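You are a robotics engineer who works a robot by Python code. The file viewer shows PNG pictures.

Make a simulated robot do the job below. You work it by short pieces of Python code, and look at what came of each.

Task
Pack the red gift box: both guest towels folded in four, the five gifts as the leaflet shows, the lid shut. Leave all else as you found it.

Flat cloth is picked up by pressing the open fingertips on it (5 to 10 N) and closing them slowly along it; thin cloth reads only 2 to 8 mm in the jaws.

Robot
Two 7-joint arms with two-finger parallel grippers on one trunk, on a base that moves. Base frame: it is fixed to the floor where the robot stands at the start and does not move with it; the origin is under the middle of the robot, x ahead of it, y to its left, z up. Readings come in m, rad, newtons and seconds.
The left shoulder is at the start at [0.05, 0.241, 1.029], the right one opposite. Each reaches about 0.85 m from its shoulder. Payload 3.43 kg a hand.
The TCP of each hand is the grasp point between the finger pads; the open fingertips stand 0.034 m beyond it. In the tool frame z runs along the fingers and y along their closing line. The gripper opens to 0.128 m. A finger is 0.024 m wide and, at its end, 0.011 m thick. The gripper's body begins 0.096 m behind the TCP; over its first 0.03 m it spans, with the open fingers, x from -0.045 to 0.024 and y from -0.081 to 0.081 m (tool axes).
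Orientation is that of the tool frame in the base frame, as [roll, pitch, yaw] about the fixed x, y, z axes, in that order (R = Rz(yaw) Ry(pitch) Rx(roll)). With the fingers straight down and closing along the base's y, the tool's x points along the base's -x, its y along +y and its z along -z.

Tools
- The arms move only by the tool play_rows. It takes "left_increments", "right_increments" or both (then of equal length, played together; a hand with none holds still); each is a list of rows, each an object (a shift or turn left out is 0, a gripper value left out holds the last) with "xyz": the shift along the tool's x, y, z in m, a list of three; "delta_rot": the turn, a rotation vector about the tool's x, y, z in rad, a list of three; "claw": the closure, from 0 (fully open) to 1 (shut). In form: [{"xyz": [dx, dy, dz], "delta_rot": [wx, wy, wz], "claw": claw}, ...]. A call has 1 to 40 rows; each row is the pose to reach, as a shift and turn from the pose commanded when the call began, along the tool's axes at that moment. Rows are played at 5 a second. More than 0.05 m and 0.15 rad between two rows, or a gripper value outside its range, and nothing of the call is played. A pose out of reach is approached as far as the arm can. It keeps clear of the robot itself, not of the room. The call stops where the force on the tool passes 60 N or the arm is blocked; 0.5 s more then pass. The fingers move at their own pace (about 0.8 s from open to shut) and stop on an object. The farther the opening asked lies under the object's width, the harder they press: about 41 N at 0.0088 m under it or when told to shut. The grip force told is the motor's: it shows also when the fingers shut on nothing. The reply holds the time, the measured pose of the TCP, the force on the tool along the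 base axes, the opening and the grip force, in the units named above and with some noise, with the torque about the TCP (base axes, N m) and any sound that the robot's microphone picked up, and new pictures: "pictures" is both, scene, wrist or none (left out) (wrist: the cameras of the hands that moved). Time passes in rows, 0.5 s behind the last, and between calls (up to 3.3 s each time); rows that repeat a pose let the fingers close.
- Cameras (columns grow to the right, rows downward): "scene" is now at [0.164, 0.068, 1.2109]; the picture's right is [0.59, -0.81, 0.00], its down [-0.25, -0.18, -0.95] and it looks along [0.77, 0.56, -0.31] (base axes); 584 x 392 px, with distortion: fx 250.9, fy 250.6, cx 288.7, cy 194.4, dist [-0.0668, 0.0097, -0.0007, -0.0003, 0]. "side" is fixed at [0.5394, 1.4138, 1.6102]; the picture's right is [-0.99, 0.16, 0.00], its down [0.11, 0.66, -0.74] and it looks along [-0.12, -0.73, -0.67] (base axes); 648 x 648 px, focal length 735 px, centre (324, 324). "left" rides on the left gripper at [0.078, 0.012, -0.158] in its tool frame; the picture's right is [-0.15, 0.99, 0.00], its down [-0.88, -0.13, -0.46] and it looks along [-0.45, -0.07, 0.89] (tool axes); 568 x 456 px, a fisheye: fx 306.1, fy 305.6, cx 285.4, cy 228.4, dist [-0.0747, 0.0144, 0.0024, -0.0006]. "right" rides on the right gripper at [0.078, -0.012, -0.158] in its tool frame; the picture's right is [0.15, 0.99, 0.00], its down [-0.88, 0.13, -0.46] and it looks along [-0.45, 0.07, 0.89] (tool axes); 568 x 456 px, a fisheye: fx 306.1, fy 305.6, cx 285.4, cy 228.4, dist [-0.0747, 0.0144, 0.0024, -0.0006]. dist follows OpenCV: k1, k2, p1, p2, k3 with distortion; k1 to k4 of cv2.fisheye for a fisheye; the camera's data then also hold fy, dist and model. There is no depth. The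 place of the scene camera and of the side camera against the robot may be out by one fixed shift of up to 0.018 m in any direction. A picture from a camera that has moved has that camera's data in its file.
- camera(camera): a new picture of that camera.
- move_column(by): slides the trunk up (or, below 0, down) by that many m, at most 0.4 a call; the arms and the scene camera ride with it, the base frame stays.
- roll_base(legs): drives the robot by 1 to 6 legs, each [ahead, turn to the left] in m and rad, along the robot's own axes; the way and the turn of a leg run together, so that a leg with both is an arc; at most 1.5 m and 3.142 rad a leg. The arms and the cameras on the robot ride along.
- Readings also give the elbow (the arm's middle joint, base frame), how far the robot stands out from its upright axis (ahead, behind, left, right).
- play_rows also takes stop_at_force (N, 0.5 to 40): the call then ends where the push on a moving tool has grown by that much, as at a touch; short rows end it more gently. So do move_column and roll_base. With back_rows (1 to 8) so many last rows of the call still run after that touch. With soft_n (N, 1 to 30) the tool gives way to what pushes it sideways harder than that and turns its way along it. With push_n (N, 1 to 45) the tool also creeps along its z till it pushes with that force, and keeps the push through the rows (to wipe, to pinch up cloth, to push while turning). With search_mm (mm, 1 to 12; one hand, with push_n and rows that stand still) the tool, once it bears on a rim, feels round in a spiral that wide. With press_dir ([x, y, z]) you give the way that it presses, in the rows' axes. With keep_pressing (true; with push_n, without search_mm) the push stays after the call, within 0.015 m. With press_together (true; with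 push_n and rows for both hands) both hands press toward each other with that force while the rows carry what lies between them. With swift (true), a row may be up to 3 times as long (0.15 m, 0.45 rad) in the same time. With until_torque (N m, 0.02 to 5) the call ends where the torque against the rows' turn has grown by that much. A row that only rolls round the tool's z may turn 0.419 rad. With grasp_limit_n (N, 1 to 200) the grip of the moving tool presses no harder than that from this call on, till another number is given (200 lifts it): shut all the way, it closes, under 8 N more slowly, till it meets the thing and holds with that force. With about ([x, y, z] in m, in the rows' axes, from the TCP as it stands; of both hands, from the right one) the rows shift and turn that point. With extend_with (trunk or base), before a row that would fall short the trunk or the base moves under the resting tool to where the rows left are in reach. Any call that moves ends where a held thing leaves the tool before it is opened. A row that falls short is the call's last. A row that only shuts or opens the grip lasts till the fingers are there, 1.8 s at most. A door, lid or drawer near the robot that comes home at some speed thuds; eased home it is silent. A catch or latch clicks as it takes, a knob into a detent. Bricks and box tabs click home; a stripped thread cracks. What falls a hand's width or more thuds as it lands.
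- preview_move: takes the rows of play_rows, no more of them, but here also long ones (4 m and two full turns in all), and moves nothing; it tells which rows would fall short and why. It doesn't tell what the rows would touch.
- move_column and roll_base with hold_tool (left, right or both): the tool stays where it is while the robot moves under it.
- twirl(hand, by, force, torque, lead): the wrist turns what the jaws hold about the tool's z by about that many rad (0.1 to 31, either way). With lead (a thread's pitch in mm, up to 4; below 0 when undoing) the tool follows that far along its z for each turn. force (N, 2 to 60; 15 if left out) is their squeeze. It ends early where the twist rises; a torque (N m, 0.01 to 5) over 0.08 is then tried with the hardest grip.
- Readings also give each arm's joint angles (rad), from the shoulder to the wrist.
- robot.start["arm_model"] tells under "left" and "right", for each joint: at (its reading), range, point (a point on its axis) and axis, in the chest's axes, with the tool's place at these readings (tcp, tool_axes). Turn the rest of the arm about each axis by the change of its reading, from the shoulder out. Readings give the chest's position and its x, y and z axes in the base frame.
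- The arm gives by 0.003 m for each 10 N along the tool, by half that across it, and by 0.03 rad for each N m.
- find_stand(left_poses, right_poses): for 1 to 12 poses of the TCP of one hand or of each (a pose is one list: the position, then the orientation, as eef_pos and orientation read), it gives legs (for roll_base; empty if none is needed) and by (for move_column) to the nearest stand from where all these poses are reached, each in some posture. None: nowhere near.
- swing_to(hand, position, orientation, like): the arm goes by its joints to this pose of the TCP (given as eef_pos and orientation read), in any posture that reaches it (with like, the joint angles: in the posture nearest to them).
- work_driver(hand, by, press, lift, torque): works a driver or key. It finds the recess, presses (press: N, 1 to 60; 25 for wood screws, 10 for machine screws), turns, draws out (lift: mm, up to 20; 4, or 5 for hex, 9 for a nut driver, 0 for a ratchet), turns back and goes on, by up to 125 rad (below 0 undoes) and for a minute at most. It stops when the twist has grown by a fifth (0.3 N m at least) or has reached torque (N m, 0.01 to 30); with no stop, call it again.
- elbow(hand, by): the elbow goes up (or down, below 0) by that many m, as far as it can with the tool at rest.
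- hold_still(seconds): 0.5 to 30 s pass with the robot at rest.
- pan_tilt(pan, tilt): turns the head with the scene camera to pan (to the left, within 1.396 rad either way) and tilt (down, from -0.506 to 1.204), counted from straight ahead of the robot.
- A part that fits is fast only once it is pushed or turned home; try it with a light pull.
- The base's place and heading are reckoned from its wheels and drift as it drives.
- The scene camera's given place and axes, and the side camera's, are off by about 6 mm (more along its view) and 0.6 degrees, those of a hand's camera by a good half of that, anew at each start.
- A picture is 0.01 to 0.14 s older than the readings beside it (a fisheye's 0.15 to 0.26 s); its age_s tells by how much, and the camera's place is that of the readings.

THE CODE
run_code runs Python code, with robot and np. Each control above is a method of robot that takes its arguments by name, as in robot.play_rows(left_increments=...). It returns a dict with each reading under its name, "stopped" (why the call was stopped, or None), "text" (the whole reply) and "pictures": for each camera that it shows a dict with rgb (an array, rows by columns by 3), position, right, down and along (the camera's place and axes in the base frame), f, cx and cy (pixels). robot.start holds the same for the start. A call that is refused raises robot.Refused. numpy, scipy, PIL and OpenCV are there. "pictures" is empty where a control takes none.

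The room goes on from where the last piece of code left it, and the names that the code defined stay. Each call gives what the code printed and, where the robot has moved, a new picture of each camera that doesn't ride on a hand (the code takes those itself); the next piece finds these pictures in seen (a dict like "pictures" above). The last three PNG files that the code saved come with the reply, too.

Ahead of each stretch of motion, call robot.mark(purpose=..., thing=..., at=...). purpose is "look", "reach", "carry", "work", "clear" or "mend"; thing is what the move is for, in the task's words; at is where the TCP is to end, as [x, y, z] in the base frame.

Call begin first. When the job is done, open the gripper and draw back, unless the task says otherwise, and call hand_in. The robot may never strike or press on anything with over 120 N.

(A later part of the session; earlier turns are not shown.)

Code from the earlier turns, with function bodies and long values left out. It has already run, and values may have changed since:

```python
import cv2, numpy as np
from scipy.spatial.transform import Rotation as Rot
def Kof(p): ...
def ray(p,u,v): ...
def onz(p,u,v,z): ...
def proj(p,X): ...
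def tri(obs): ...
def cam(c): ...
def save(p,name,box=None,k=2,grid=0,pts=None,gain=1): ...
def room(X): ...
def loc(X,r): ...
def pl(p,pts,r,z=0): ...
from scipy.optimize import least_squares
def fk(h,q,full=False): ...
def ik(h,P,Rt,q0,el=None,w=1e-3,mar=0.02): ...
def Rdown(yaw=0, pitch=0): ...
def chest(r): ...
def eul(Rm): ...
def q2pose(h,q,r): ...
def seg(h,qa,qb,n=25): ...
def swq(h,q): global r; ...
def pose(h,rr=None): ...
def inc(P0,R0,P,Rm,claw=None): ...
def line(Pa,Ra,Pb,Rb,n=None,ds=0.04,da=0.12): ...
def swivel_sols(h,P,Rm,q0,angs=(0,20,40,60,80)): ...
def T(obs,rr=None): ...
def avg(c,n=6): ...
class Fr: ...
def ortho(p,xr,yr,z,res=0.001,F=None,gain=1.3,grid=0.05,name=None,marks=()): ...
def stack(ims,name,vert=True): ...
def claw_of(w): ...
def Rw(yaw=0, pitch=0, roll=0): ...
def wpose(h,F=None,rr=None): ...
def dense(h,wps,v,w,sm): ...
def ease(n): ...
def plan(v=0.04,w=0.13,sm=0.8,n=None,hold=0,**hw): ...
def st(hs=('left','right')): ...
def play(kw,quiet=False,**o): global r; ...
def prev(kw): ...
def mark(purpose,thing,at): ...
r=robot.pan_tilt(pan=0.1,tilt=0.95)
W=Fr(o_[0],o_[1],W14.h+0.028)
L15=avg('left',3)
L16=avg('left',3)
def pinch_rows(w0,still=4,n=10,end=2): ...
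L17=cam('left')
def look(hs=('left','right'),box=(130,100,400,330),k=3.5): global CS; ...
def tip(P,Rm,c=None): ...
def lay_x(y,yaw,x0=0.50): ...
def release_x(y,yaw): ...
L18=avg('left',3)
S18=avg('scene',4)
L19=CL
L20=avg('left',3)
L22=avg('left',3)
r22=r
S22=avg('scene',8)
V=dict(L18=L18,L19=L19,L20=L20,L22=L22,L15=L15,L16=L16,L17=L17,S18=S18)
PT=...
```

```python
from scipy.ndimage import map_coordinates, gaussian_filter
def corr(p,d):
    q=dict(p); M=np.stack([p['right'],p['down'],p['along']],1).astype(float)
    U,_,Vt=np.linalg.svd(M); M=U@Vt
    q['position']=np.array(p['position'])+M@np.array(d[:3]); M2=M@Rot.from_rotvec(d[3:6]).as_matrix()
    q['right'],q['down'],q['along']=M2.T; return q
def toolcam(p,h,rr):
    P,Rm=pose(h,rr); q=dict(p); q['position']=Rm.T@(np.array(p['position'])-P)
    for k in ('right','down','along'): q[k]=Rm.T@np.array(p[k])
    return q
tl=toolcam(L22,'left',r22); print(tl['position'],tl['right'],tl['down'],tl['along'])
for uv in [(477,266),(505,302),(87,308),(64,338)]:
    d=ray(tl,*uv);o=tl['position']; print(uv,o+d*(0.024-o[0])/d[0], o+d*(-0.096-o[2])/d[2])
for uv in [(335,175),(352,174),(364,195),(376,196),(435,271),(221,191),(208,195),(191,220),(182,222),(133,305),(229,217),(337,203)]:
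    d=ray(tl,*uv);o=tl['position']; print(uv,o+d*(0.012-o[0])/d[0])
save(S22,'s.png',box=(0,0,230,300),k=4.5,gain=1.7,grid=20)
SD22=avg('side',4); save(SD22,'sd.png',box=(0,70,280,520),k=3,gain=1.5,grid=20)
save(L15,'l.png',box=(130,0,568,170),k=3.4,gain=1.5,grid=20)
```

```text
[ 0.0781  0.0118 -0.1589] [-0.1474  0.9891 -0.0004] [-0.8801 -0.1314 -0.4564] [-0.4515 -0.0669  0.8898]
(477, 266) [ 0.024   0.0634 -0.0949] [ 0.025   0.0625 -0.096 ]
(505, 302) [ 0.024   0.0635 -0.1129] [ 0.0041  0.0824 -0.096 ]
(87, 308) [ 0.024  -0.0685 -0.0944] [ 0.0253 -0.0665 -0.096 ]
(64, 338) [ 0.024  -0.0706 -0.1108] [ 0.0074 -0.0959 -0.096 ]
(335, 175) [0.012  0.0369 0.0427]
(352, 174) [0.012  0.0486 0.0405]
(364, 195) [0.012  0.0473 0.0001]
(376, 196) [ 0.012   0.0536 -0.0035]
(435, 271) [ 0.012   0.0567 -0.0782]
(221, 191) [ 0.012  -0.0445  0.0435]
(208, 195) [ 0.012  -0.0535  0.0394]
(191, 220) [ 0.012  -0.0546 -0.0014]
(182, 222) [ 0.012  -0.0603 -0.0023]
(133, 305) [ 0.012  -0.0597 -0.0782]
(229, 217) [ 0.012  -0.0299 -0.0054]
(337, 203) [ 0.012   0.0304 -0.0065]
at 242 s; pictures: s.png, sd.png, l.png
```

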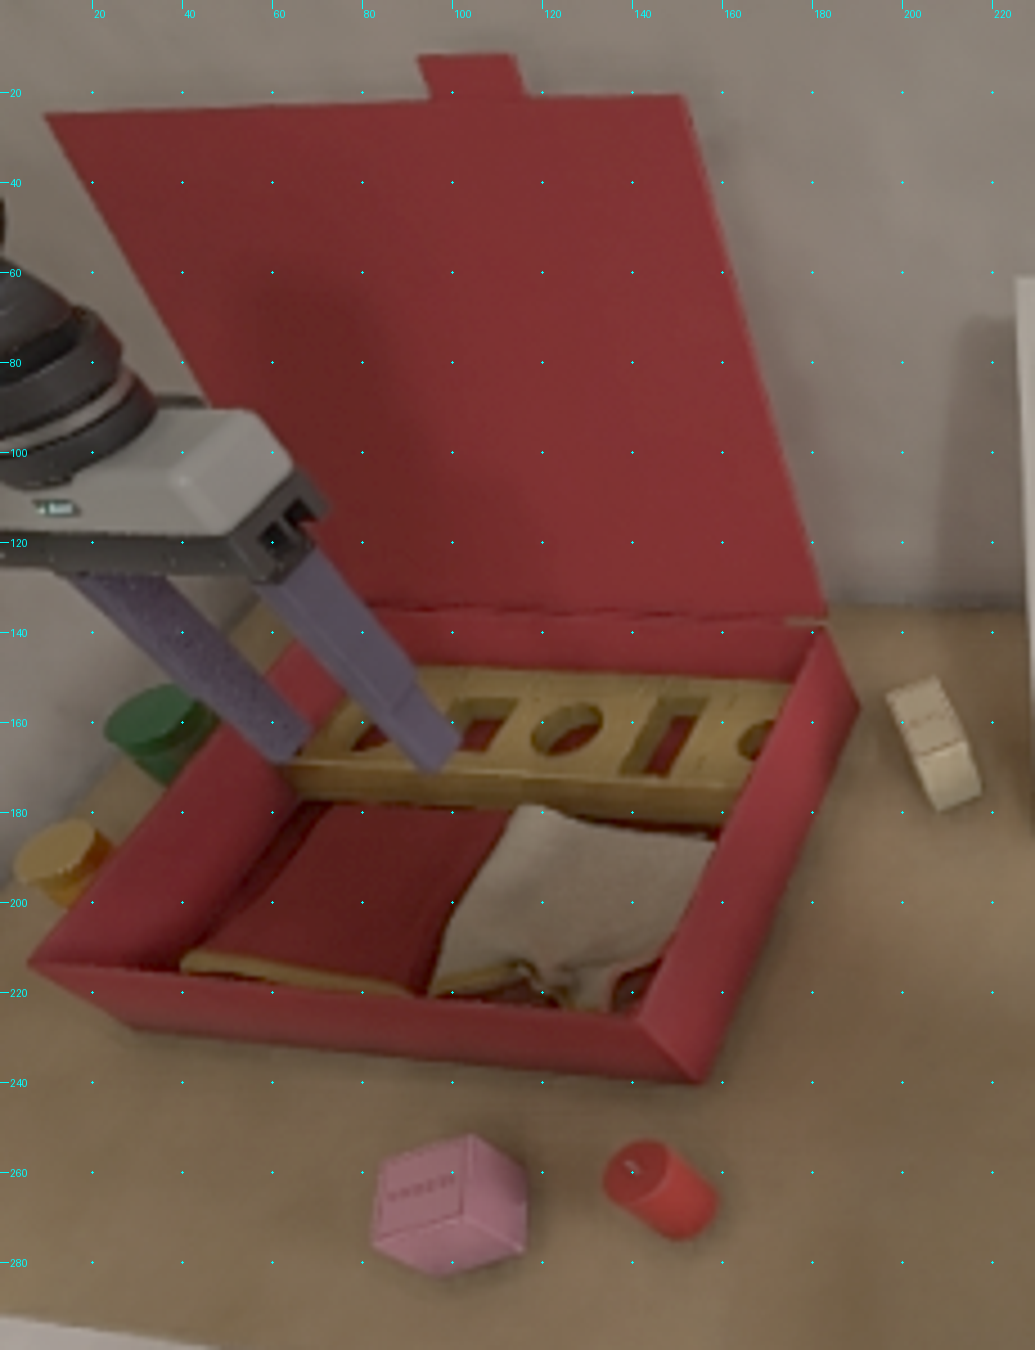

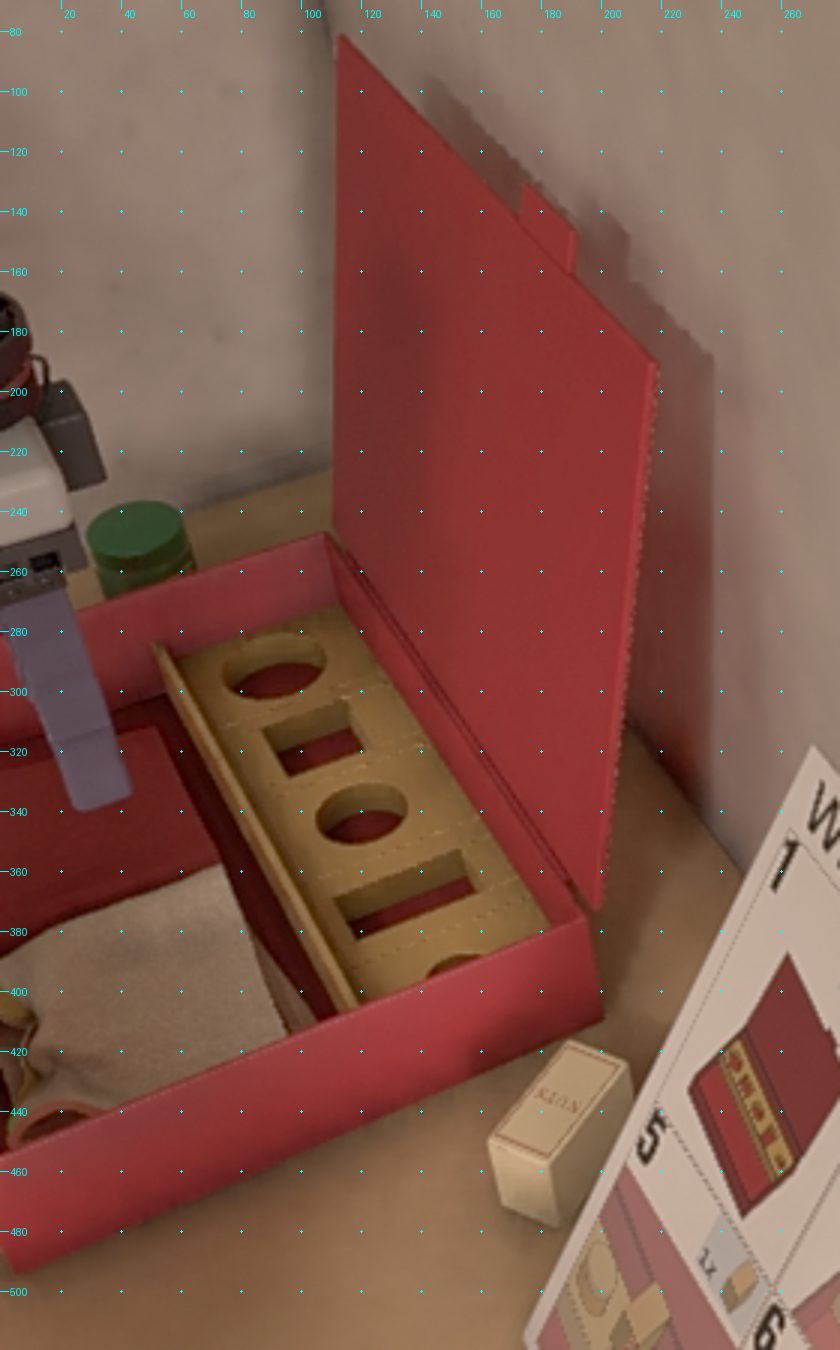

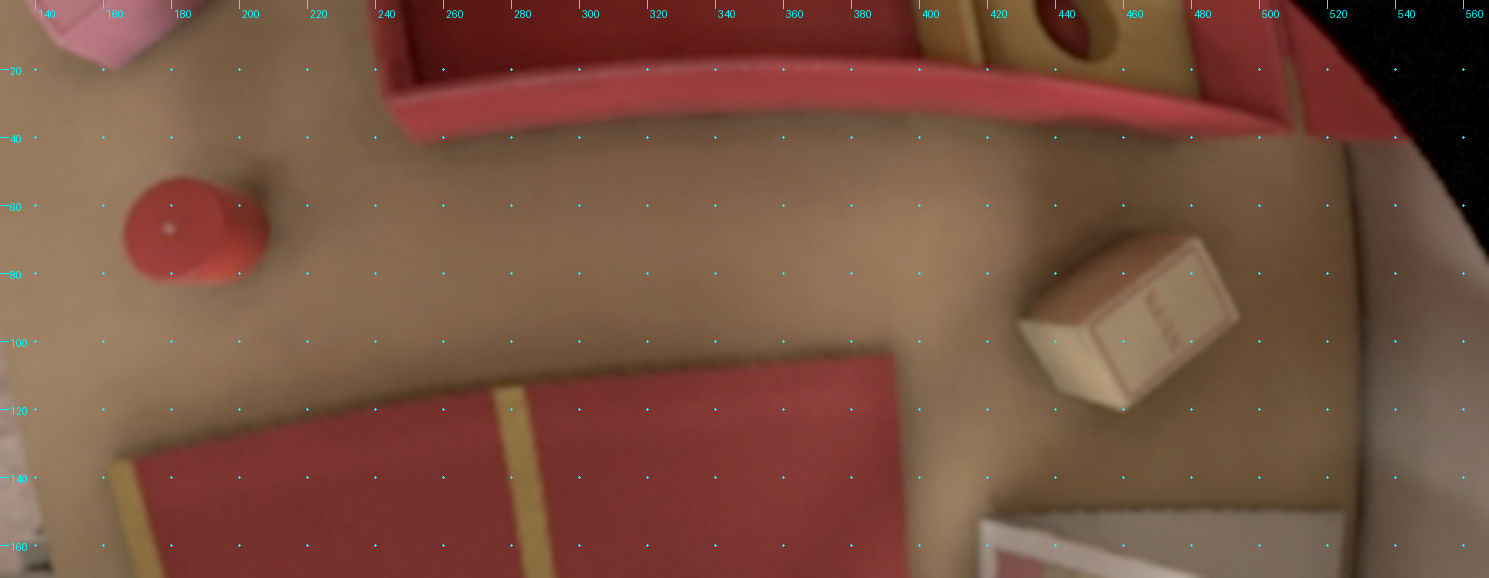

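```python
V.update(S22=S22,SD=SD22)
def addp(view,**pts):
    for k,uv in pts.items(): PT.setdefault(k,{})[view]=uv
addp('S22',box_nl=(5.3,213.3),box_nl_bot=(29.5,228.2),box_nr_bot=(155.7,240.4),box_nr=(141,224.6),box_fr=(183,138.8),box_fr_bot=(190.6,156.6),lid_tl=(9.3,24.8),lid_tr=(151.5,20.6),lid_br=(183.5,136.4),tab_l=(92,11.5),tab_r=(113.5,11.3),
 nuts_fl=(196.2,153.3),nuts_fr=(207.7,149.7),nuts_nr=(214.4,163.5),nuts_nl=(202.6,167.7),nuts_nl_bot=(208.4,179.7),nuts_nr_bot=(217.5,176.4),rect_fl=(147,155.3),rect_fr=(157.5,155.3),rect_nl=(137,171.7),rect_nr=(148.6,172),
 pink_fr=(104.6,251.7),pink_nr=(102.4,269.5),pink_nl=(82,275.7),pink_fl=(84.6,258),candle=(141.3,259.3),yellow=(13.5,189.5),green=(34,158.7))
addp('SD',box_fl=(108.8,246.8),box_fr=(195.2,375.2),box_fr_bot=(201.2,408.8),box_nr_bot=(4.2,494.2),lid_tl=(112.5,80.8),lid_tr=(217.8,190.8),lid_br=(198.5,373.2),tab_l=(174.2,130.8),tab_r=(191.2,147.5),div_l=(50.8,283.8),
 rect_nl=(110.8,369.5),rect_fl=(153.8,353.2),rect_fr=(161.5,365.8),rect_nr=(118.5,382.8),sq_nl=(86.5,312.5),sq_fl=(115.8,302.5),sq_fr=(123.5,317.8),sq_nr=(95.2,328.2),
 nuts_fl=(188.8,416.5),nuts_fr=(208.5,422.5),nuts_nr=(182.8,456.8),nuts_nl=(162.5,449.5),nuts_nl_bot=(166.8,472.8),nuts_nr_bot=(184.8,478.5),green=(45.2,245.8))
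addp('L15',box_nr=(242.7,27.4),box_nr_bot=(251.3,41.9),box_fr=(509,38.6),nuts_fl=(482.1,69.2),nuts_fr=(494.2,92.4),nuts_nr=(460.7,120),nuts_nl=(448,95.4),nuts_nl_bot=(428.6,93.6),nuts_nr_bot=(440,113.9),candle=(181,66.9))
addp('L18',sq_nl=(533,207.3),sq_fl=(529,229.7),box_nr_bot=(405.5,85.3),box_fr_bot=(407,260.5),box_fl=(562,247.5))
addp('S18',box_fl=(71,134.5),box_nl=(5.3,213.3),box_nr_bot=(155.5,240.4),div_l=(58.3,168.7))
addp('L20',pink_nr=(165.8,21.5),pink_fr=(189.8,51.5),pink_fl=(227.5,25.2))
addp('L22',pink_fr=(160,31),nuts_nl=(110,264),nuts_nr=(101,276),nuts_nl_bot=(123.5,248.5),candle=(86,54.3))
# side camera: start from the odometry
names=[k for k in PT if len(PT[k])>=2]
X0=np.array([tri([(V[n],*uv) for n,uv in PT[k].items() if n!='SD'] if len([n for n in PT[k] if n!='SD'])>=2 else [(V[n],*uv) for n,uv in PT[k].items()])[0] for k in names])
def camof(n): return 'sd' if n=='SD' else n[0]
def unpack(x): return dict(L=x[0:6],S=x[6:12],sd=x[12:18]),x[18:].reshape(-1,3)
# finger constraint: inner edges (tool frame) in L22
fing=[((335,178),1),((221,194),-1)]
def res(x):
    C_,X=unpack(x); VV={n:corr(V[n],C_[camof(n)]) for n in V}; e=[]
    for k,P in zip(names,X):
        for n,uv in PT[k].items(): e+=list((proj(VV[n],P)[0]-uv)/0.7)
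        if k.endswith('_bot'): e.append((P[2]-0.8005)/0.001)
    t=corr(tl,C_['L']); ys=[]
    for uv,s_ in fing:
        d=ray(t,*uv);o=t['position']; ys.append((o+d*(0.032-o[2])/d[2])[1])
    e.append((ys[0]+ys[1])/2/0.0004)
    e+=list(C_['L']/np.r_[[0.003]*3,[0.005]*3])+list(C_['S']/np.r_[[0.012]*3,[0.01]*3])+list(C_['sd']/np.r_[[0.3]*3,[0.2]*3])
    return np.array(e)
sol=least_squares(res,np.r_[np.zeros(18),X0.ravel()],loss='soft_l1',x_scale='jac',max_nfev=40)
CAL,XS=unpack(sol.x); print(CAL, np.sqrt(np.mean(res(sol.x)**2)))
VV={n:corr(V[n],CAL[camof(n)]) for n in V}
GP={k:W.w(P) for k,P in zip(names,XS)}
for k,P in zip(names,XS): print(k,GP[k].round(4),{n:np.round(proj(VV[n],P)[0]-uv,1).tolist() for n,uv in PT[k].items()})
```

```text
{'L': array([-0.0004, -0.001 , -0.0026,  0.0008,  0.0053, -0.0055]), 'S': array([-0.0016,  0.0006, -0.0098,  0.0018,  0.0107, -0.0134]), 'sd': array([ 0.0267, -0.0142,  0.0901,  0.0308,  0.0685, -0.1301])} 16.91826977882583
box_nr [0.3623 0.338  0.876 ] {'L20': [1.9, 1.0], 'L22': [-0.2, 0.1], 'L18': [5.9, 0.6], 'S22': [0.3, 3.1], 'L15': [-4.3, 4.7]}
box_nl [0.358  0.6808 0.8741] {'L20': [0.8, 0.2], 'L22': [-1.0, -0.3], 'L19': [0.3, -1.1], 'S22': [0.8, -1.1], 'S18': [0.6, -1.2]}
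div_l [0.5318 0.6848 0.8331] {'L20': [0.1, 0.0], 'L22': [-1.1, -0.6], 'L18': [-0.2, 1.9], 'SD': [1.0, -13.4], 'S18': [3.4, -1.0]}
div_r [0.5317 0.3396 0.8424] {'L22': [0.1, 0.5], 'L19': [-0.1, -0.5]}
rect_nr [0.5479 0.424  0.8258] {'L20': [0.3, -0.1], 'L22': [-0.4, -0.4], 'L19': [-0.4, -1.7], 'L18': [2.9, 0.9], 'S22': [1.7, 1.3], 'SD': [3.5, -0.6]}
rect_nl [0.5487 0.4571 0.8245] {'L20': [-0.0, -0.0], 'L22': [-0.3, -0.7], 'L19': [-0.1, -1.3], 'L18': [2.0, 0.8], 'S22': [2.5, 0.6], 'SD': [3.2, -2.7]}
rect_fl [0.609  0.4579 0.8287] {'L20': [0.3, -0.8], 'L22': [-0.9, -1.0], 'L18': [3.2, 0.7], 'S22': [1.0, 0.2], 'SD': [1.8, -0.7]}
rect_fr [0.6072 0.4248 0.8332] {'L20': [0.7, -0.5], 'L22': [-1.5, -0.4], 'L18': [4.8, 0.4], 'S22': [0.3, 0.5], 'SD': [2.0, -0.1]}
sq_nr [0.5584 0.555  0.8157] {'L22': [-0.3, -3.8], 'L18': [-0.0, -0.1], 'SD': [2.4, -2.0]}
sq_fr [0.6027 0.5543 0.8201] {'L22': [-0.4, -2.9], 'L18': [0.3, -0.1], 'SD': [3.5, -1.0]}
green [0.5423 0.7614 0.8573] {'L20': [0.2, 0.5], 'L22': [-1.9, -3.0], 'L19': [-0.0, 0.1], 'S22': [1.0, -1.6], 'SD': [-2.5, -16.3]}
yellow [0.4395 0.7483 0.8548] {'L20': [0.5, 0.9], 'L22': [-1.9, -0.6], 'L19': [0.2, -0.3], 'S22': [0.1, -2.7]}
box_nr_bot [0.3646 0.3379 0.8   ] {'S22': [0.8, 1.7], 'SD': [-7.2, -4.2], 'L15': [-0.1, 1.7], 'L18': [4.9, 2.7], 'S18': [0.9, 1.6]}
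box_fr [0.6132 0.3362 0.8957] {'S22': [-2.1, 1.3], 'SD': [0.3, -0.9], 'L15': [0.1, 0.8]}
box_fr_bot [0.5806 0.3028 0.8726] {'S22': [0.8, -0.4], 'SD': [-19.7, 4.0], 'L18': [0.1, 0.2]}
lid_tl [0.647  0.7134 1.1955] {'S22': [-46.9, -22.5], 'SD': [-4.6, -60.4]}
lid_tr [0.5543 0.2701 1.2071] {'S22': [-7.5, -5.4], 'SD': [-42.5, 2.9]}
lid_br [0.4939 0.2127 1.058 ] {'S22': [9.8, -14.4], 'SD': [-61.5, 0.2]}
tab_l [0.5596 0.3706 1.2148] {'S22': [-8.0, -3.4], 'SD': [-34.9, 2.8]}
tab_r [0.5645 0.341  1.2117] {'S22': [-9.6, -2.2], 'SD': [-35.3, 2.6]}
nuts_fl [0.5892 0.3002 0.8703] {'S22': [-2.5, 1.3], 'SD': [0.1, -3.1], 'L15': [-0.7, 0.7]}
nuts_fr [0.6053 0.2777 0.8698] {'S22': [-3.8, 1.4], 'SD': [0.1, -0.3], 'L15': [-0.4, 0.1]}
nuts_nr [0.563  0.2458 0.8613] {'S22': [-2.8, 2.5], 'SD': [4.0, 0.1], 'L15': [-0.7, -0.7], 'L22': [-1.9, 2.0]}
nuts_nl [0.5483 0.2697 0.8561] {'S22': [-1.2, 3.1], 'SD': [4.7, -0.1], 'L15': [-3.2, -0.2], 'L22': [-0.6, 1.3]}
nuts_nl_bot [0.551  0.2685 0.8104] {'S22': [-1.8, 1.5], 'SD': [2.6, 0.3], 'L15': [-0.8, -0.1], 'L22': [0.4, 0.4]}
nuts_nr_bot [0.5634 0.246  0.8153] {'S22': [-2.1, 0.9], 'SD': [1.4, 2.2], 'L15': [-0.1, -0.7]}
pink_fr [0.3082 0.4072 0.8542] {'S22': [0.4, -0.4], 'L20': [0.2, -0.2], 'L22': [-0.1, -0.0]}
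pink_nr [0.2705 0.3894 0.8576] {'S22': [0.3, -0.4], 'L20': [0.0, -0.2]}
pink_fl [0.2893 0.4448 0.8526] {'S22': [0.3, -0.4], 'L20': [0.0, -0.2]}
candle [0.3023 0.3207 0.8572] {'S22': [-0.4, -0.6], 'L15': [-1.0, 0.7], 'L22': [1.2, 1.9]}
box_fl [0.6472 0.7463 0.8151] {'SD': [3.2, -3.3], 'L18': [0.1, -9.4], 'S18': [0.3, 8.2]}
sq_nl [0.392  0.2658 1.1221] {'SD': [-88.6, 0.9], 'L18': [31.2, 0.5]}
sq_fl [0.4264 0.2937 1.0809] {'SD': [-80.4, 17.5], 'L18': [0.2, 0.9]}
at 242 s; pictures: none, as the robot has not moved
```

```python
ok=[i for i,k in enumerate(names) if 'SD' in PT[k] and len(PT[k])>=3]
s0=least_squares(lambda d:np.concatenate([proj(corr(V['SD'],d),X0[i])[0]-PT[names[i]]['SD'] for i in ok]),np.zeros(6),loss='soft_l1')
V['SD']=corr(SD22,s0.x); print(s0.x,s0.cost)
X0=np.array([tri([(V[n],*uv) for n,uv in PT[k].items()])[0] for k in names])
sol=least_squares(res,np.r_[np.zeros(18),X0.ravel()],x_scale='jac',max_nfev=30)
sol=least_squares(res,sol.x,loss='soft_l1',x_scale='jac',max_nfev=30)
CAL,XS=unpack(sol.x); print(CAL, np.sqrt(np.mean(res(sol.x)**2)))
VV={n:corr(V[n],CAL[camof(n)]) for n in V}
GP={k:W.w(P) for k,P in zip(names,XS)}
for k,P in zip(names,XS): print(k,GP[k].round(4),{n:np.round(proj(VV[n],P)[0]-uv,1).tolist() for n,uv in PT[k].items()})
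```

```text
[ 0.0659 -0.0212  0.0607  0.0169  0.0473 -0.0557] 116.56253687218985
{'L': array([-0.0002,  0.0012, -0.0002, -0.0082,  0.0139,  0.0005]), 'S': array([ 0.0164,  0.0146,  0.0004,  0.0047, -0.0075,  0.0197]), 'sd': array([ 0.0983,  0.0106, -0.0005, -0.0003, -0.0777,  0.0278])} 0.7651308610588611
box_nr [0.3677 0.337  0.8687] {'L20': [0.8, 1.2], 'L22': [-0.2, 0.5], 'L18': [0.1, -0.8], 'S22': [-0.6, 1.8], 'L15': [-0.2, 0.3]}
box_nl [0.3645 0.6822 0.8754] {'L20': [0.5, 0.3], 'L22': [-0.8, 0.3], 'L19': [0.1, -0.3], 'S22': [0.0, 0.2], 'S18': [-0.2, 0.0]}
div_l [0.5355 0.6842 0.8403] {'L20': [0.6, -0.5], 'L22': [-0.8, -0.7], 'L18': [-0.0, 0.6], 'SD': [0.3, -1.1], 'S18': [0.4, -0.3]}
div_r [0.5376 0.3411 0.8401] {'L22': [0.1, 0.2], 'L19': [-0.1, -0.2]}
rect_nr [0.5562 0.4254 0.8231] {'L20': [-0.1, 0.0], 'L22': [-0.3, 0.3], 'L19': [0.2, -0.7], 'L18': [0.3, 0.0], 'S22': [-0.4, -0.2], 'SD': [0.2, 0.2]}
rect_nl [0.5563 0.4589 0.8232] {'L20': [-0.3, -0.1], 'L22': [-0.2, -0.1], 'L19': [0.3, -0.3], 'L18': [0.1, -0.2], 'S22': [0.1, -0.6], 'SD': [0.2, -0.7]}
rect_fl [0.6221 0.4597 0.8221] {'L20': [-0.1, -0.7], 'L22': [0.1, -0.0], 'L18': [-0.8, 0.6], 'S22': [-0.0, -0.9], 'SD': [-0.3, -0.2]}
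rect_fr [0.6214 0.4256 0.824 ] {'L20': [0.3, -0.7], 'L22': [-0.2, 0.2], 'L18': [-0.3, 0.3], 'S22': [-0.2, -0.7], 'SD': [-0.1, 0.1]}
sq_nr [0.5648 0.5561 0.8245] {'L22': [-0.1, -0.4], 'L18': [0.9, 0.5], 'SD': [0.3, 0.2]}
sq_fr [0.6104 0.5562 0.8256] {'L22': [-0.0, -0.1], 'L18': [0.2, 0.2], 'SD': [0.0, 0.1]}
green [0.5516 0.7661 0.8577] {'L20': [-0.1, 0.8], 'L22': [-1.8, -1.7], 'L19': [1.5, 1.5], 'S22': [-0.2, 0.2], 'SD': [-0.6, 0.3]}
yellow [0.4459 0.7504 0.856 ] {'L20': [-0.1, 0.4], 'L22': [-2.1, -0.4], 'L19': [0.4, 0.0], 'S22': [-0.6, -0.5]}
box_nr_bot [0.368  0.3338 0.8007] {'S22': [0.2, 0.0], 'SD': [-0.1, 0.1], 'L15': [-0.0, -0.6], 'L18': [-0.2, -0.1], 'S18': [0.4, -0.1]}
box_fr [0.6423 0.3379 0.8688] {'S22': [-0.1, 0.3], 'SD': [-0.1, 0.5], 'L15': [0.6, -0.2]}
box_fr_bot [0.6429 0.3381 0.8004] {'S22': [0.3, -0.2], 'SD': [-0.2, 0.4], 'L18': [0.5, 0.5]}
lid_tl [0.6974 0.6783 1.1477] {'S22': [-0.0, -0.0], 'SD': [0.0, 0.0]}
lid_tr [0.7017 0.3314 1.1432] {'S22': [-0.2, -0.2], 'SD': [0.1, 0.2]}
lid_br [0.6466 0.335  0.8741] {'S22': [0.2, 0.2], 'SD': [-0.0, -0.2]}
tab_l [0.7033 0.4577 1.1633] {'S22': [0.2, 0.2], 'SD': [-0.1, -0.2]}
tab_r [0.7051 0.4098 1.1616] {'S22': [0.1, 0.1], 'SD': [-0.0, -0.1]}
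nuts_fl [0.6121 0.2964 0.8447] {'S22': [0.3, 0.5], 'SD': [0.1, -0.8], 'L15': [-0.3, 0.2]}
nuts_fr [0.6293 0.2711 0.8453] {'S22': [-0.7, -0.1], 'SD': [0.1, 0.2], 'L15': [0.1, 0.1]}
nuts_nr [0.5778 0.2365 0.8442] {'S22': [-0.3, 0.7], 'SD': [-0.1, 0.4], 'L15': [0.0, -0.1], 'L22': [-0.0, 1.5]}
nuts_nl [0.561  0.2626 0.8433] {'S22': [0.3, 0.9], 'SD': [0.0, -0.4], 'L15': [-1.0, 0.1], 'L22': [0.1, 1.7]}
nuts_nl_bot [0.5603 0.2611 0.7995] {'S22': [-0.4, -0.2], 'SD': [0.4, -1.5], 'L15': [-0.2, 0.1], 'L22': [-1.4, -0.3]}
nuts_nr_bot [0.5748 0.237  0.8006] {'S22': [0.2, -0.7], 'SD': [-0.2, 0.5], 'L15': [0.1, -0.3]}
pink_fr [0.3128 0.4083 0.8462] {'S22': [-0.0, -0.5], 'L20': [-0.6, -0.2], 'L22': [0.6, 0.1]}
pink_nr [0.2742 0.3907 0.848 ] {'S22': [0.2, -0.2], 'L20': [0.0, -0.2]}
pink_fl [0.2939 0.4474 0.8443] {'S22': [0.0, -0.0], 'L20': [0.0, -0.0]}
candle [0.3031 0.3168 0.8471] {'S22': [0.3, 0.5], 'L15': [-0.1, -0.4], 'L22': [-0.2, 0.3]}
box_fl [0.6408 0.6903 0.8697] {'SD': [0.0, -0.0], 'L18': [1.0, 0.2], 'S18': [0.5, 0.7]}
sq_nl [0.5644 0.5993 0.8249] {'SD': [0.1, 0.3], 'L18': [0.5, 0.1]}
sq_fl [0.6141 0.6065 0.8197] {'SD': [0.0, 0.0], 'L18': [0.0, 0.0]}
at 242 s; pictures: none, as the robot has not moved
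```

```python
def TT(obs):
    X,e=tri(obs); return W.w(X).round(4),e
print('kink top',TT([(VV['L22'],214,113),(VV['S22'],115,213.3),(VV['SD'],11,408)]))
print('kink 2',TT([(VV['L22'],192,109),(VV['S22'],123.5,219.5)]))
print('near-left',TT([(VV['L22'],256,81),(VV['S22'],95,220)]))
print('loop top',TT([(VV['L22'],154,128),(VV['S22'],137,215),(VV['SD'],18,438)]))
print('far-left',TT([(VV['L22'],278,205),(VV['S22'],118,178.3),(VV['SD'],73,358)]))
print('red far-right',TT([(VV['L22'],297,201),(VV['SD'],73,356)]))
print('red near-left',TT([(VV['L22'],407,70),(VV['S22'],39.5,214)]))
```

```text
kink top (array([0.412 , 0.4442, 0.8339]), [[-0.2, 1.1], [-0.4, 0.3], [-0.1, 0.2]])
kink 2 (array([0.4024, 0.4208, 0.8255]), [[-0.1, 0.3], [-0.1, 0.1]])
near-left (array([0.3892, 0.4884, 0.8318]), [[-0.7, 2.2], [-0.8, 0.7]])
loop top (array([0.4094, 0.3808, 0.8396]), [[-0.6, -1.1], [-0.1, 0.3], [1.5, -0.9]])
far-left (array([0.515 , 0.4906, 0.8382]), [[-1.0, 0.2], [-1.3, 0.1], [1.5, 0.7]])
red far-right (array([0.5171, 0.5111, 0.8266]), [[-0.3, -0.9], [0.5, -0.5]])
red near-left (array([0.3875, 0.6353, 0.8424]), [[-0.3, 0.6], [-0.3, 0.2]])
at 242 s; pictures: none, as the robot has not moved
```

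```python
mark("mend","smooth the pucker in the cream guest towel",[0.408,0.432,0.85])
play(plan(v=0.035,left=[([0.412,0.436,0.915],Rw(0),claw_of(0.04)),([0.408,0.432,0.858],Rw(0),claw_of(0.04))]))
c0,c1=claw_of(0.04),claw_of(0.064)
rows=[{'claw':c0}]*5+[{'claw':float(c0+(c1-c0)*(i+1)/3)} for i in range(3)]
play(dict(left_increments=rows),push_n=4)
look(('left',),box=(40,110,220,260),k=6)
```

```text
t 243.3 stopped None {"left joints allow a turn about the tool's z of": [3.316, -2.443]}
  left P [0.4073 0.4317 0.8588] yaw 0.000 z [-0.004 -0.002 -1.   ] w 0.0401 gf 0.1 F [ 0.4 -0.2  0.9] q [ 1.07  1.3  -1.37  1.73  1.4  -1.31  0.43] el [0.14 0.54 1.17]
t 250.6 stopped None {'left_mean force': [-0.01, 0.24, 1.48], 'right_mean force': [0.06, -0.07, -0.11], "left joints allow a turn about the tool's z of": [3.316, -2.443]}
  left P [0.4077 0.4325 0.8556] yaw 0.002 z [-0.002  0.    -1.   ] w 0.0638 gf 0.0 F [-0.3 -0.1  1.6] q [ 1.06  1.3  -1.37  1.73  1.39 -1.3   0.43] el [0.14 0.53 1.17]
at 251 s; pictures: scene, side, h.png, s.png
```

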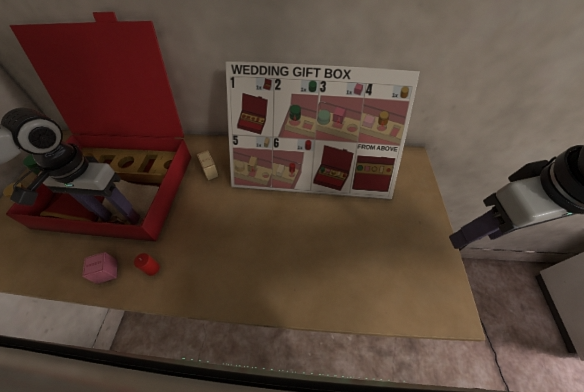

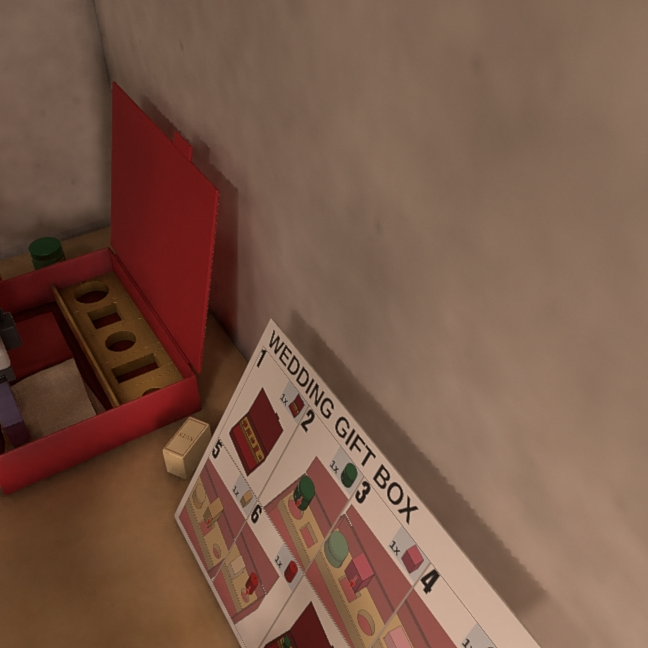

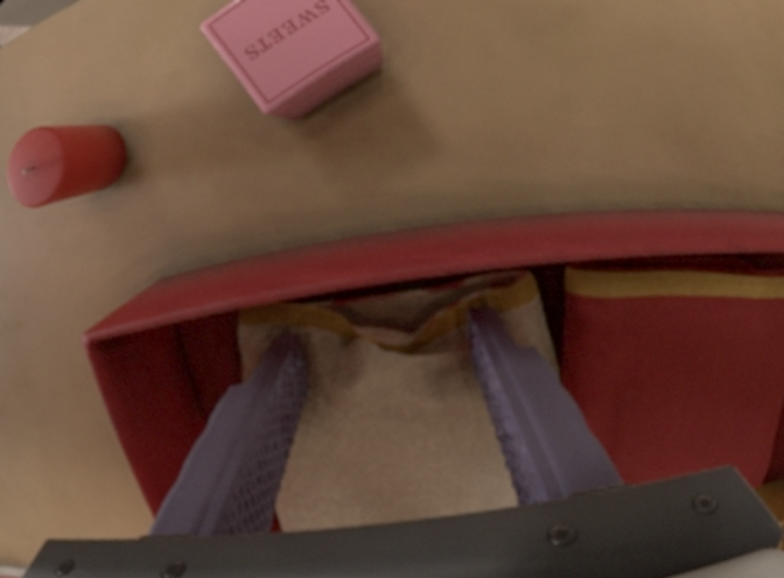

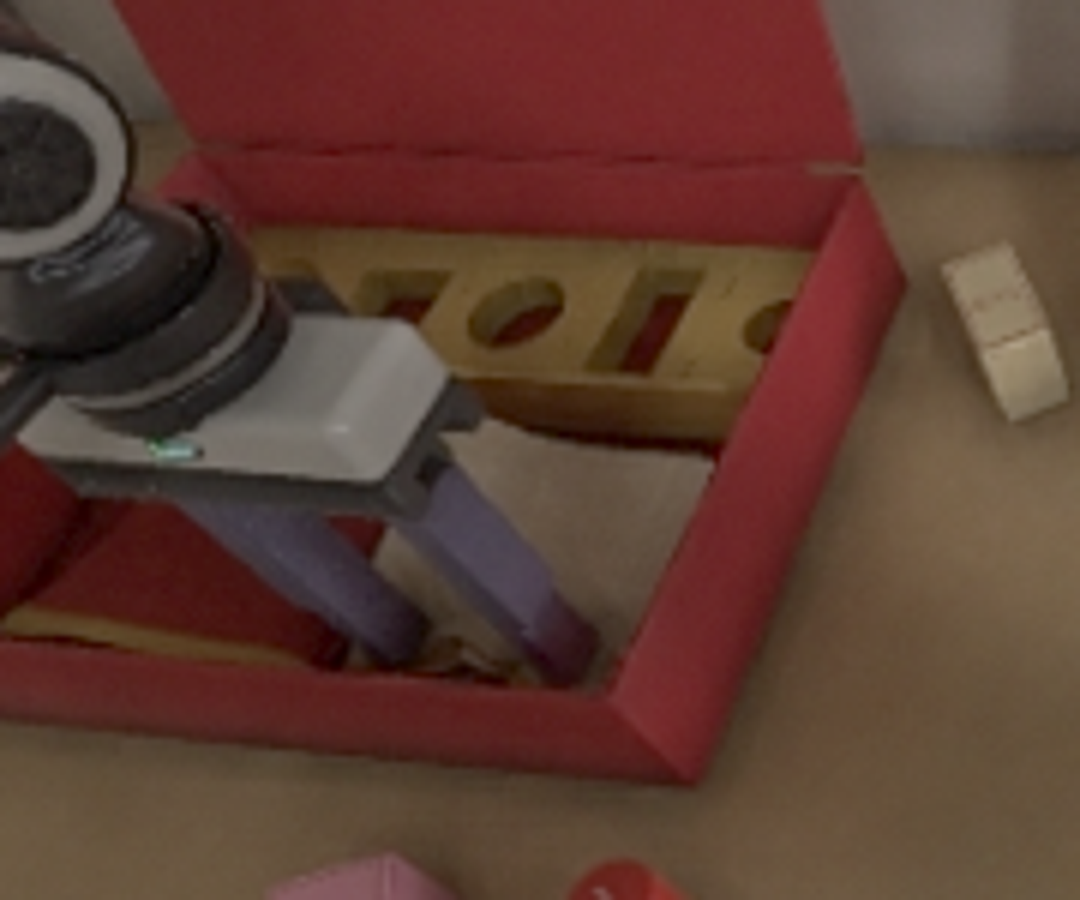

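```python
rows=[{'xyz':[0,0,0.003]},{'xyz':[0,0,0.006]},{'xyz':[0,0,0.006],'claw':claw_of(0.078)},{'xyz':[0,0,0.006],'claw':claw_of(0.078)}]
play(dict(left_increments=rows),stop_at_force=10)
mark("clear","the cream guest towel in the gift box",[0.40,0.43,0.97])
play(plan(v=0.035,left=[([0.408,0.432,0.93],Rw(0)),([0.42,0.42,0.975],Rw(0))]))
look(('left',),box=(40,110,220,260),k=6); save(avg('side',2),'sd.png',box=(0,270,260,570),k=3,gain=1.5)
L23=avg('left',3);r23=r
```

```text
t 252.0 stopped None {'left_mean force': [0.94, 1.13, 5.4], 'right_mean force': [0.44, -0.01, -0.23], "left joints allow a turn about the tool's z of": [3.316, -2.443]}
  left P [0.4084 0.4309 0.8514] yaw 0.002 z [-0.002 -0.002 -1.   ] w 0.0775 gf 0.0 F [-1.  -0.3  6.4] q [ 1.05  1.3  -1.37  1.72  1.39 -1.3   0.43] el [0.14 0.53 1.17]
t 253.5 stopped None {"left joints allow a turn about the tool's z of": [3.316, -2.443]}
  left P [0.4195 0.4209 0.9747] yaw 0.000 z [ 0.001 -0.002 -1.   ] w 0.078 gf 0.1 F [-0.3  0.5  0. ] q [ 1.24  1.31 -1.21  1.79  1.5  -1.62  0.46] el [0.14 0.53 1.19]
at 253 s; pictures: scene, side, h.png, s.png, sd.png
```

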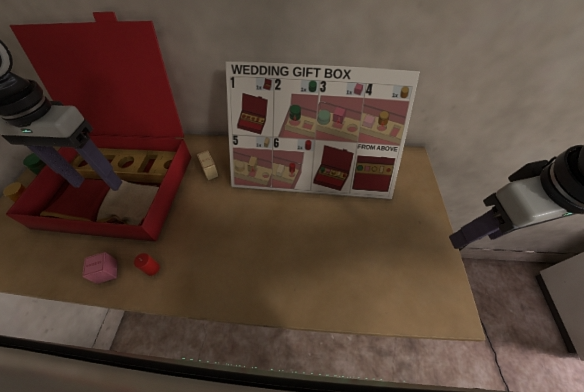

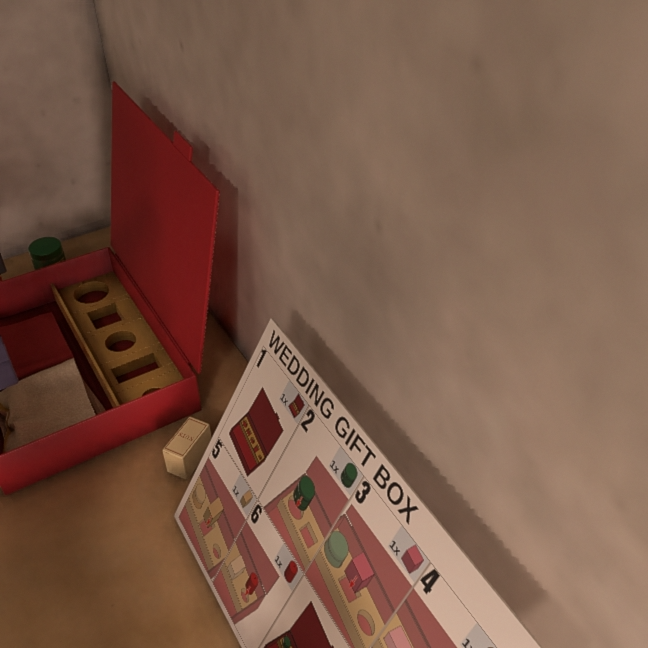

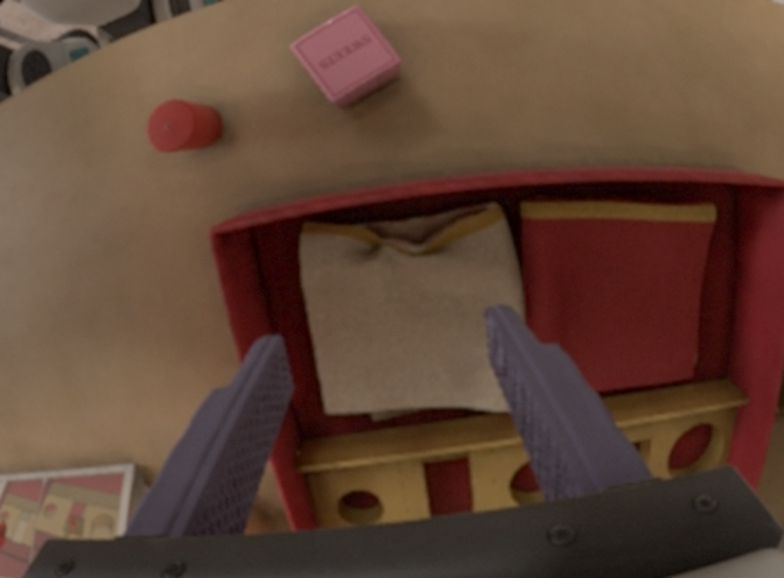

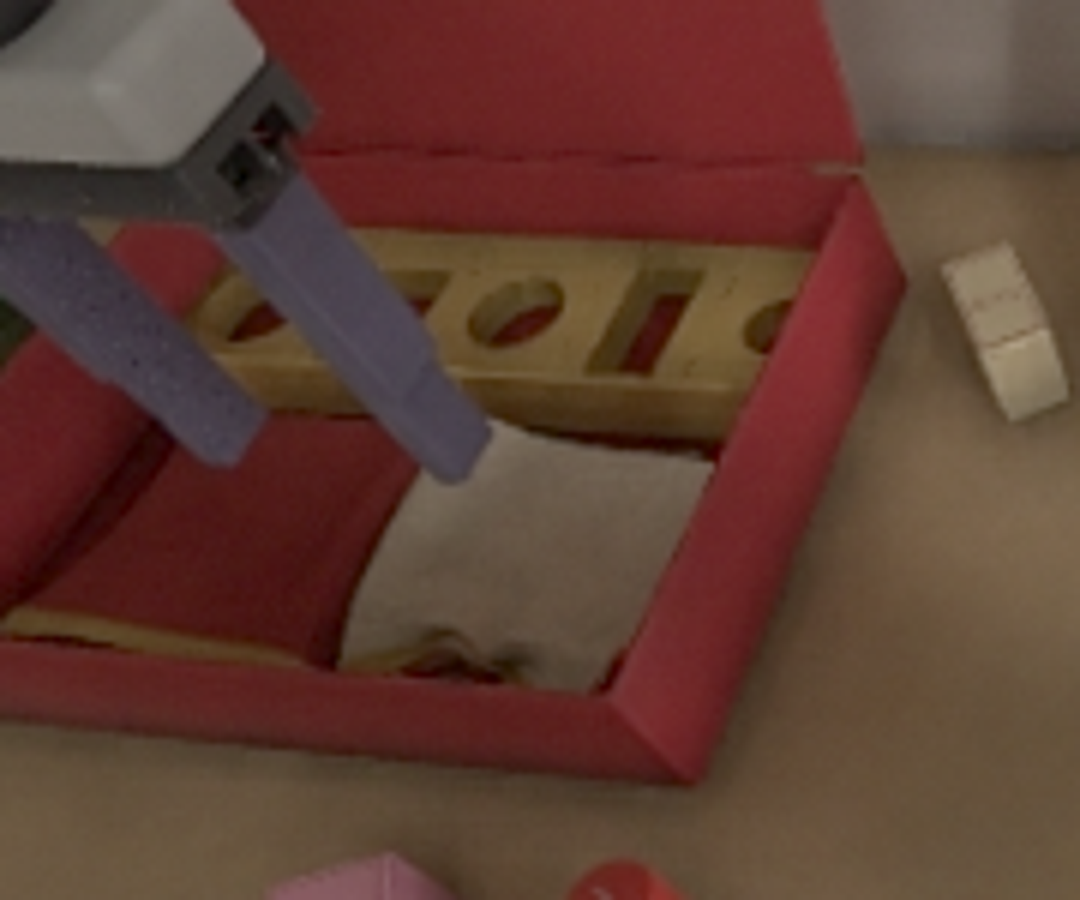

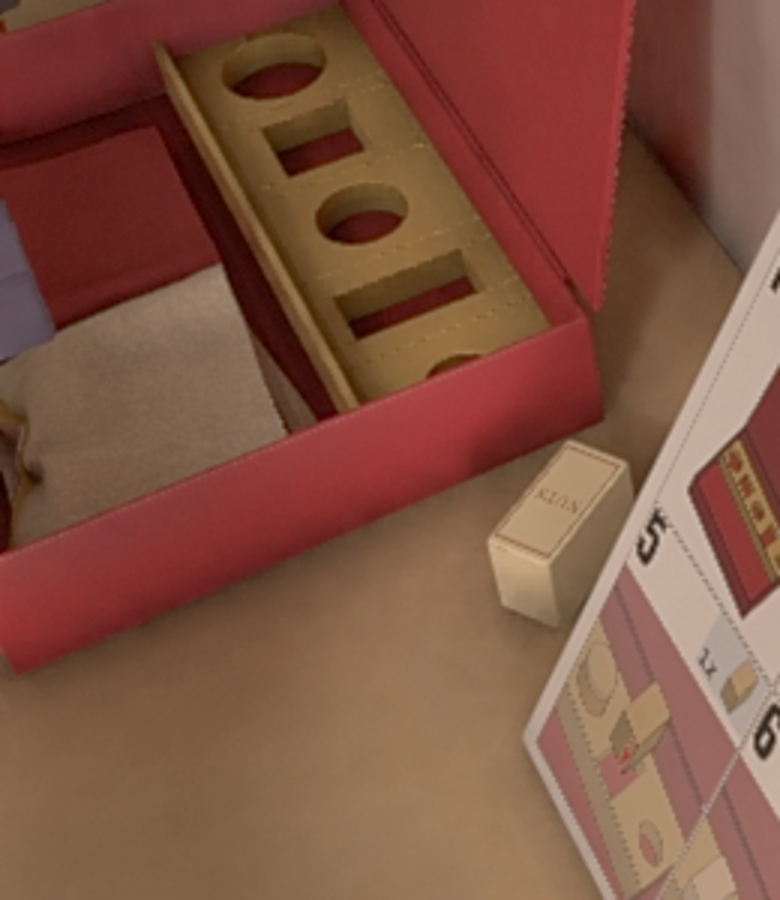

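```python
def cl(p): return corr(p,CAL['L'])
def cs(p): return corr(p,CAL['S'])
save(L23,'l.png',box=(200,100,400,270),k=6,gain=1.9,grid=20)
ortho(cl(L23),(0.35,0.56),(0.32,0.68),0.812,res=0.0003,grid=0.02,gain=1.9,name='o.png')
save(avg('side',4),'sd.png',box=(0,340,150,470),k=7,gain=1.9)
```

```text
at 253 s; pictures: l.png, o.png, sd.png
```

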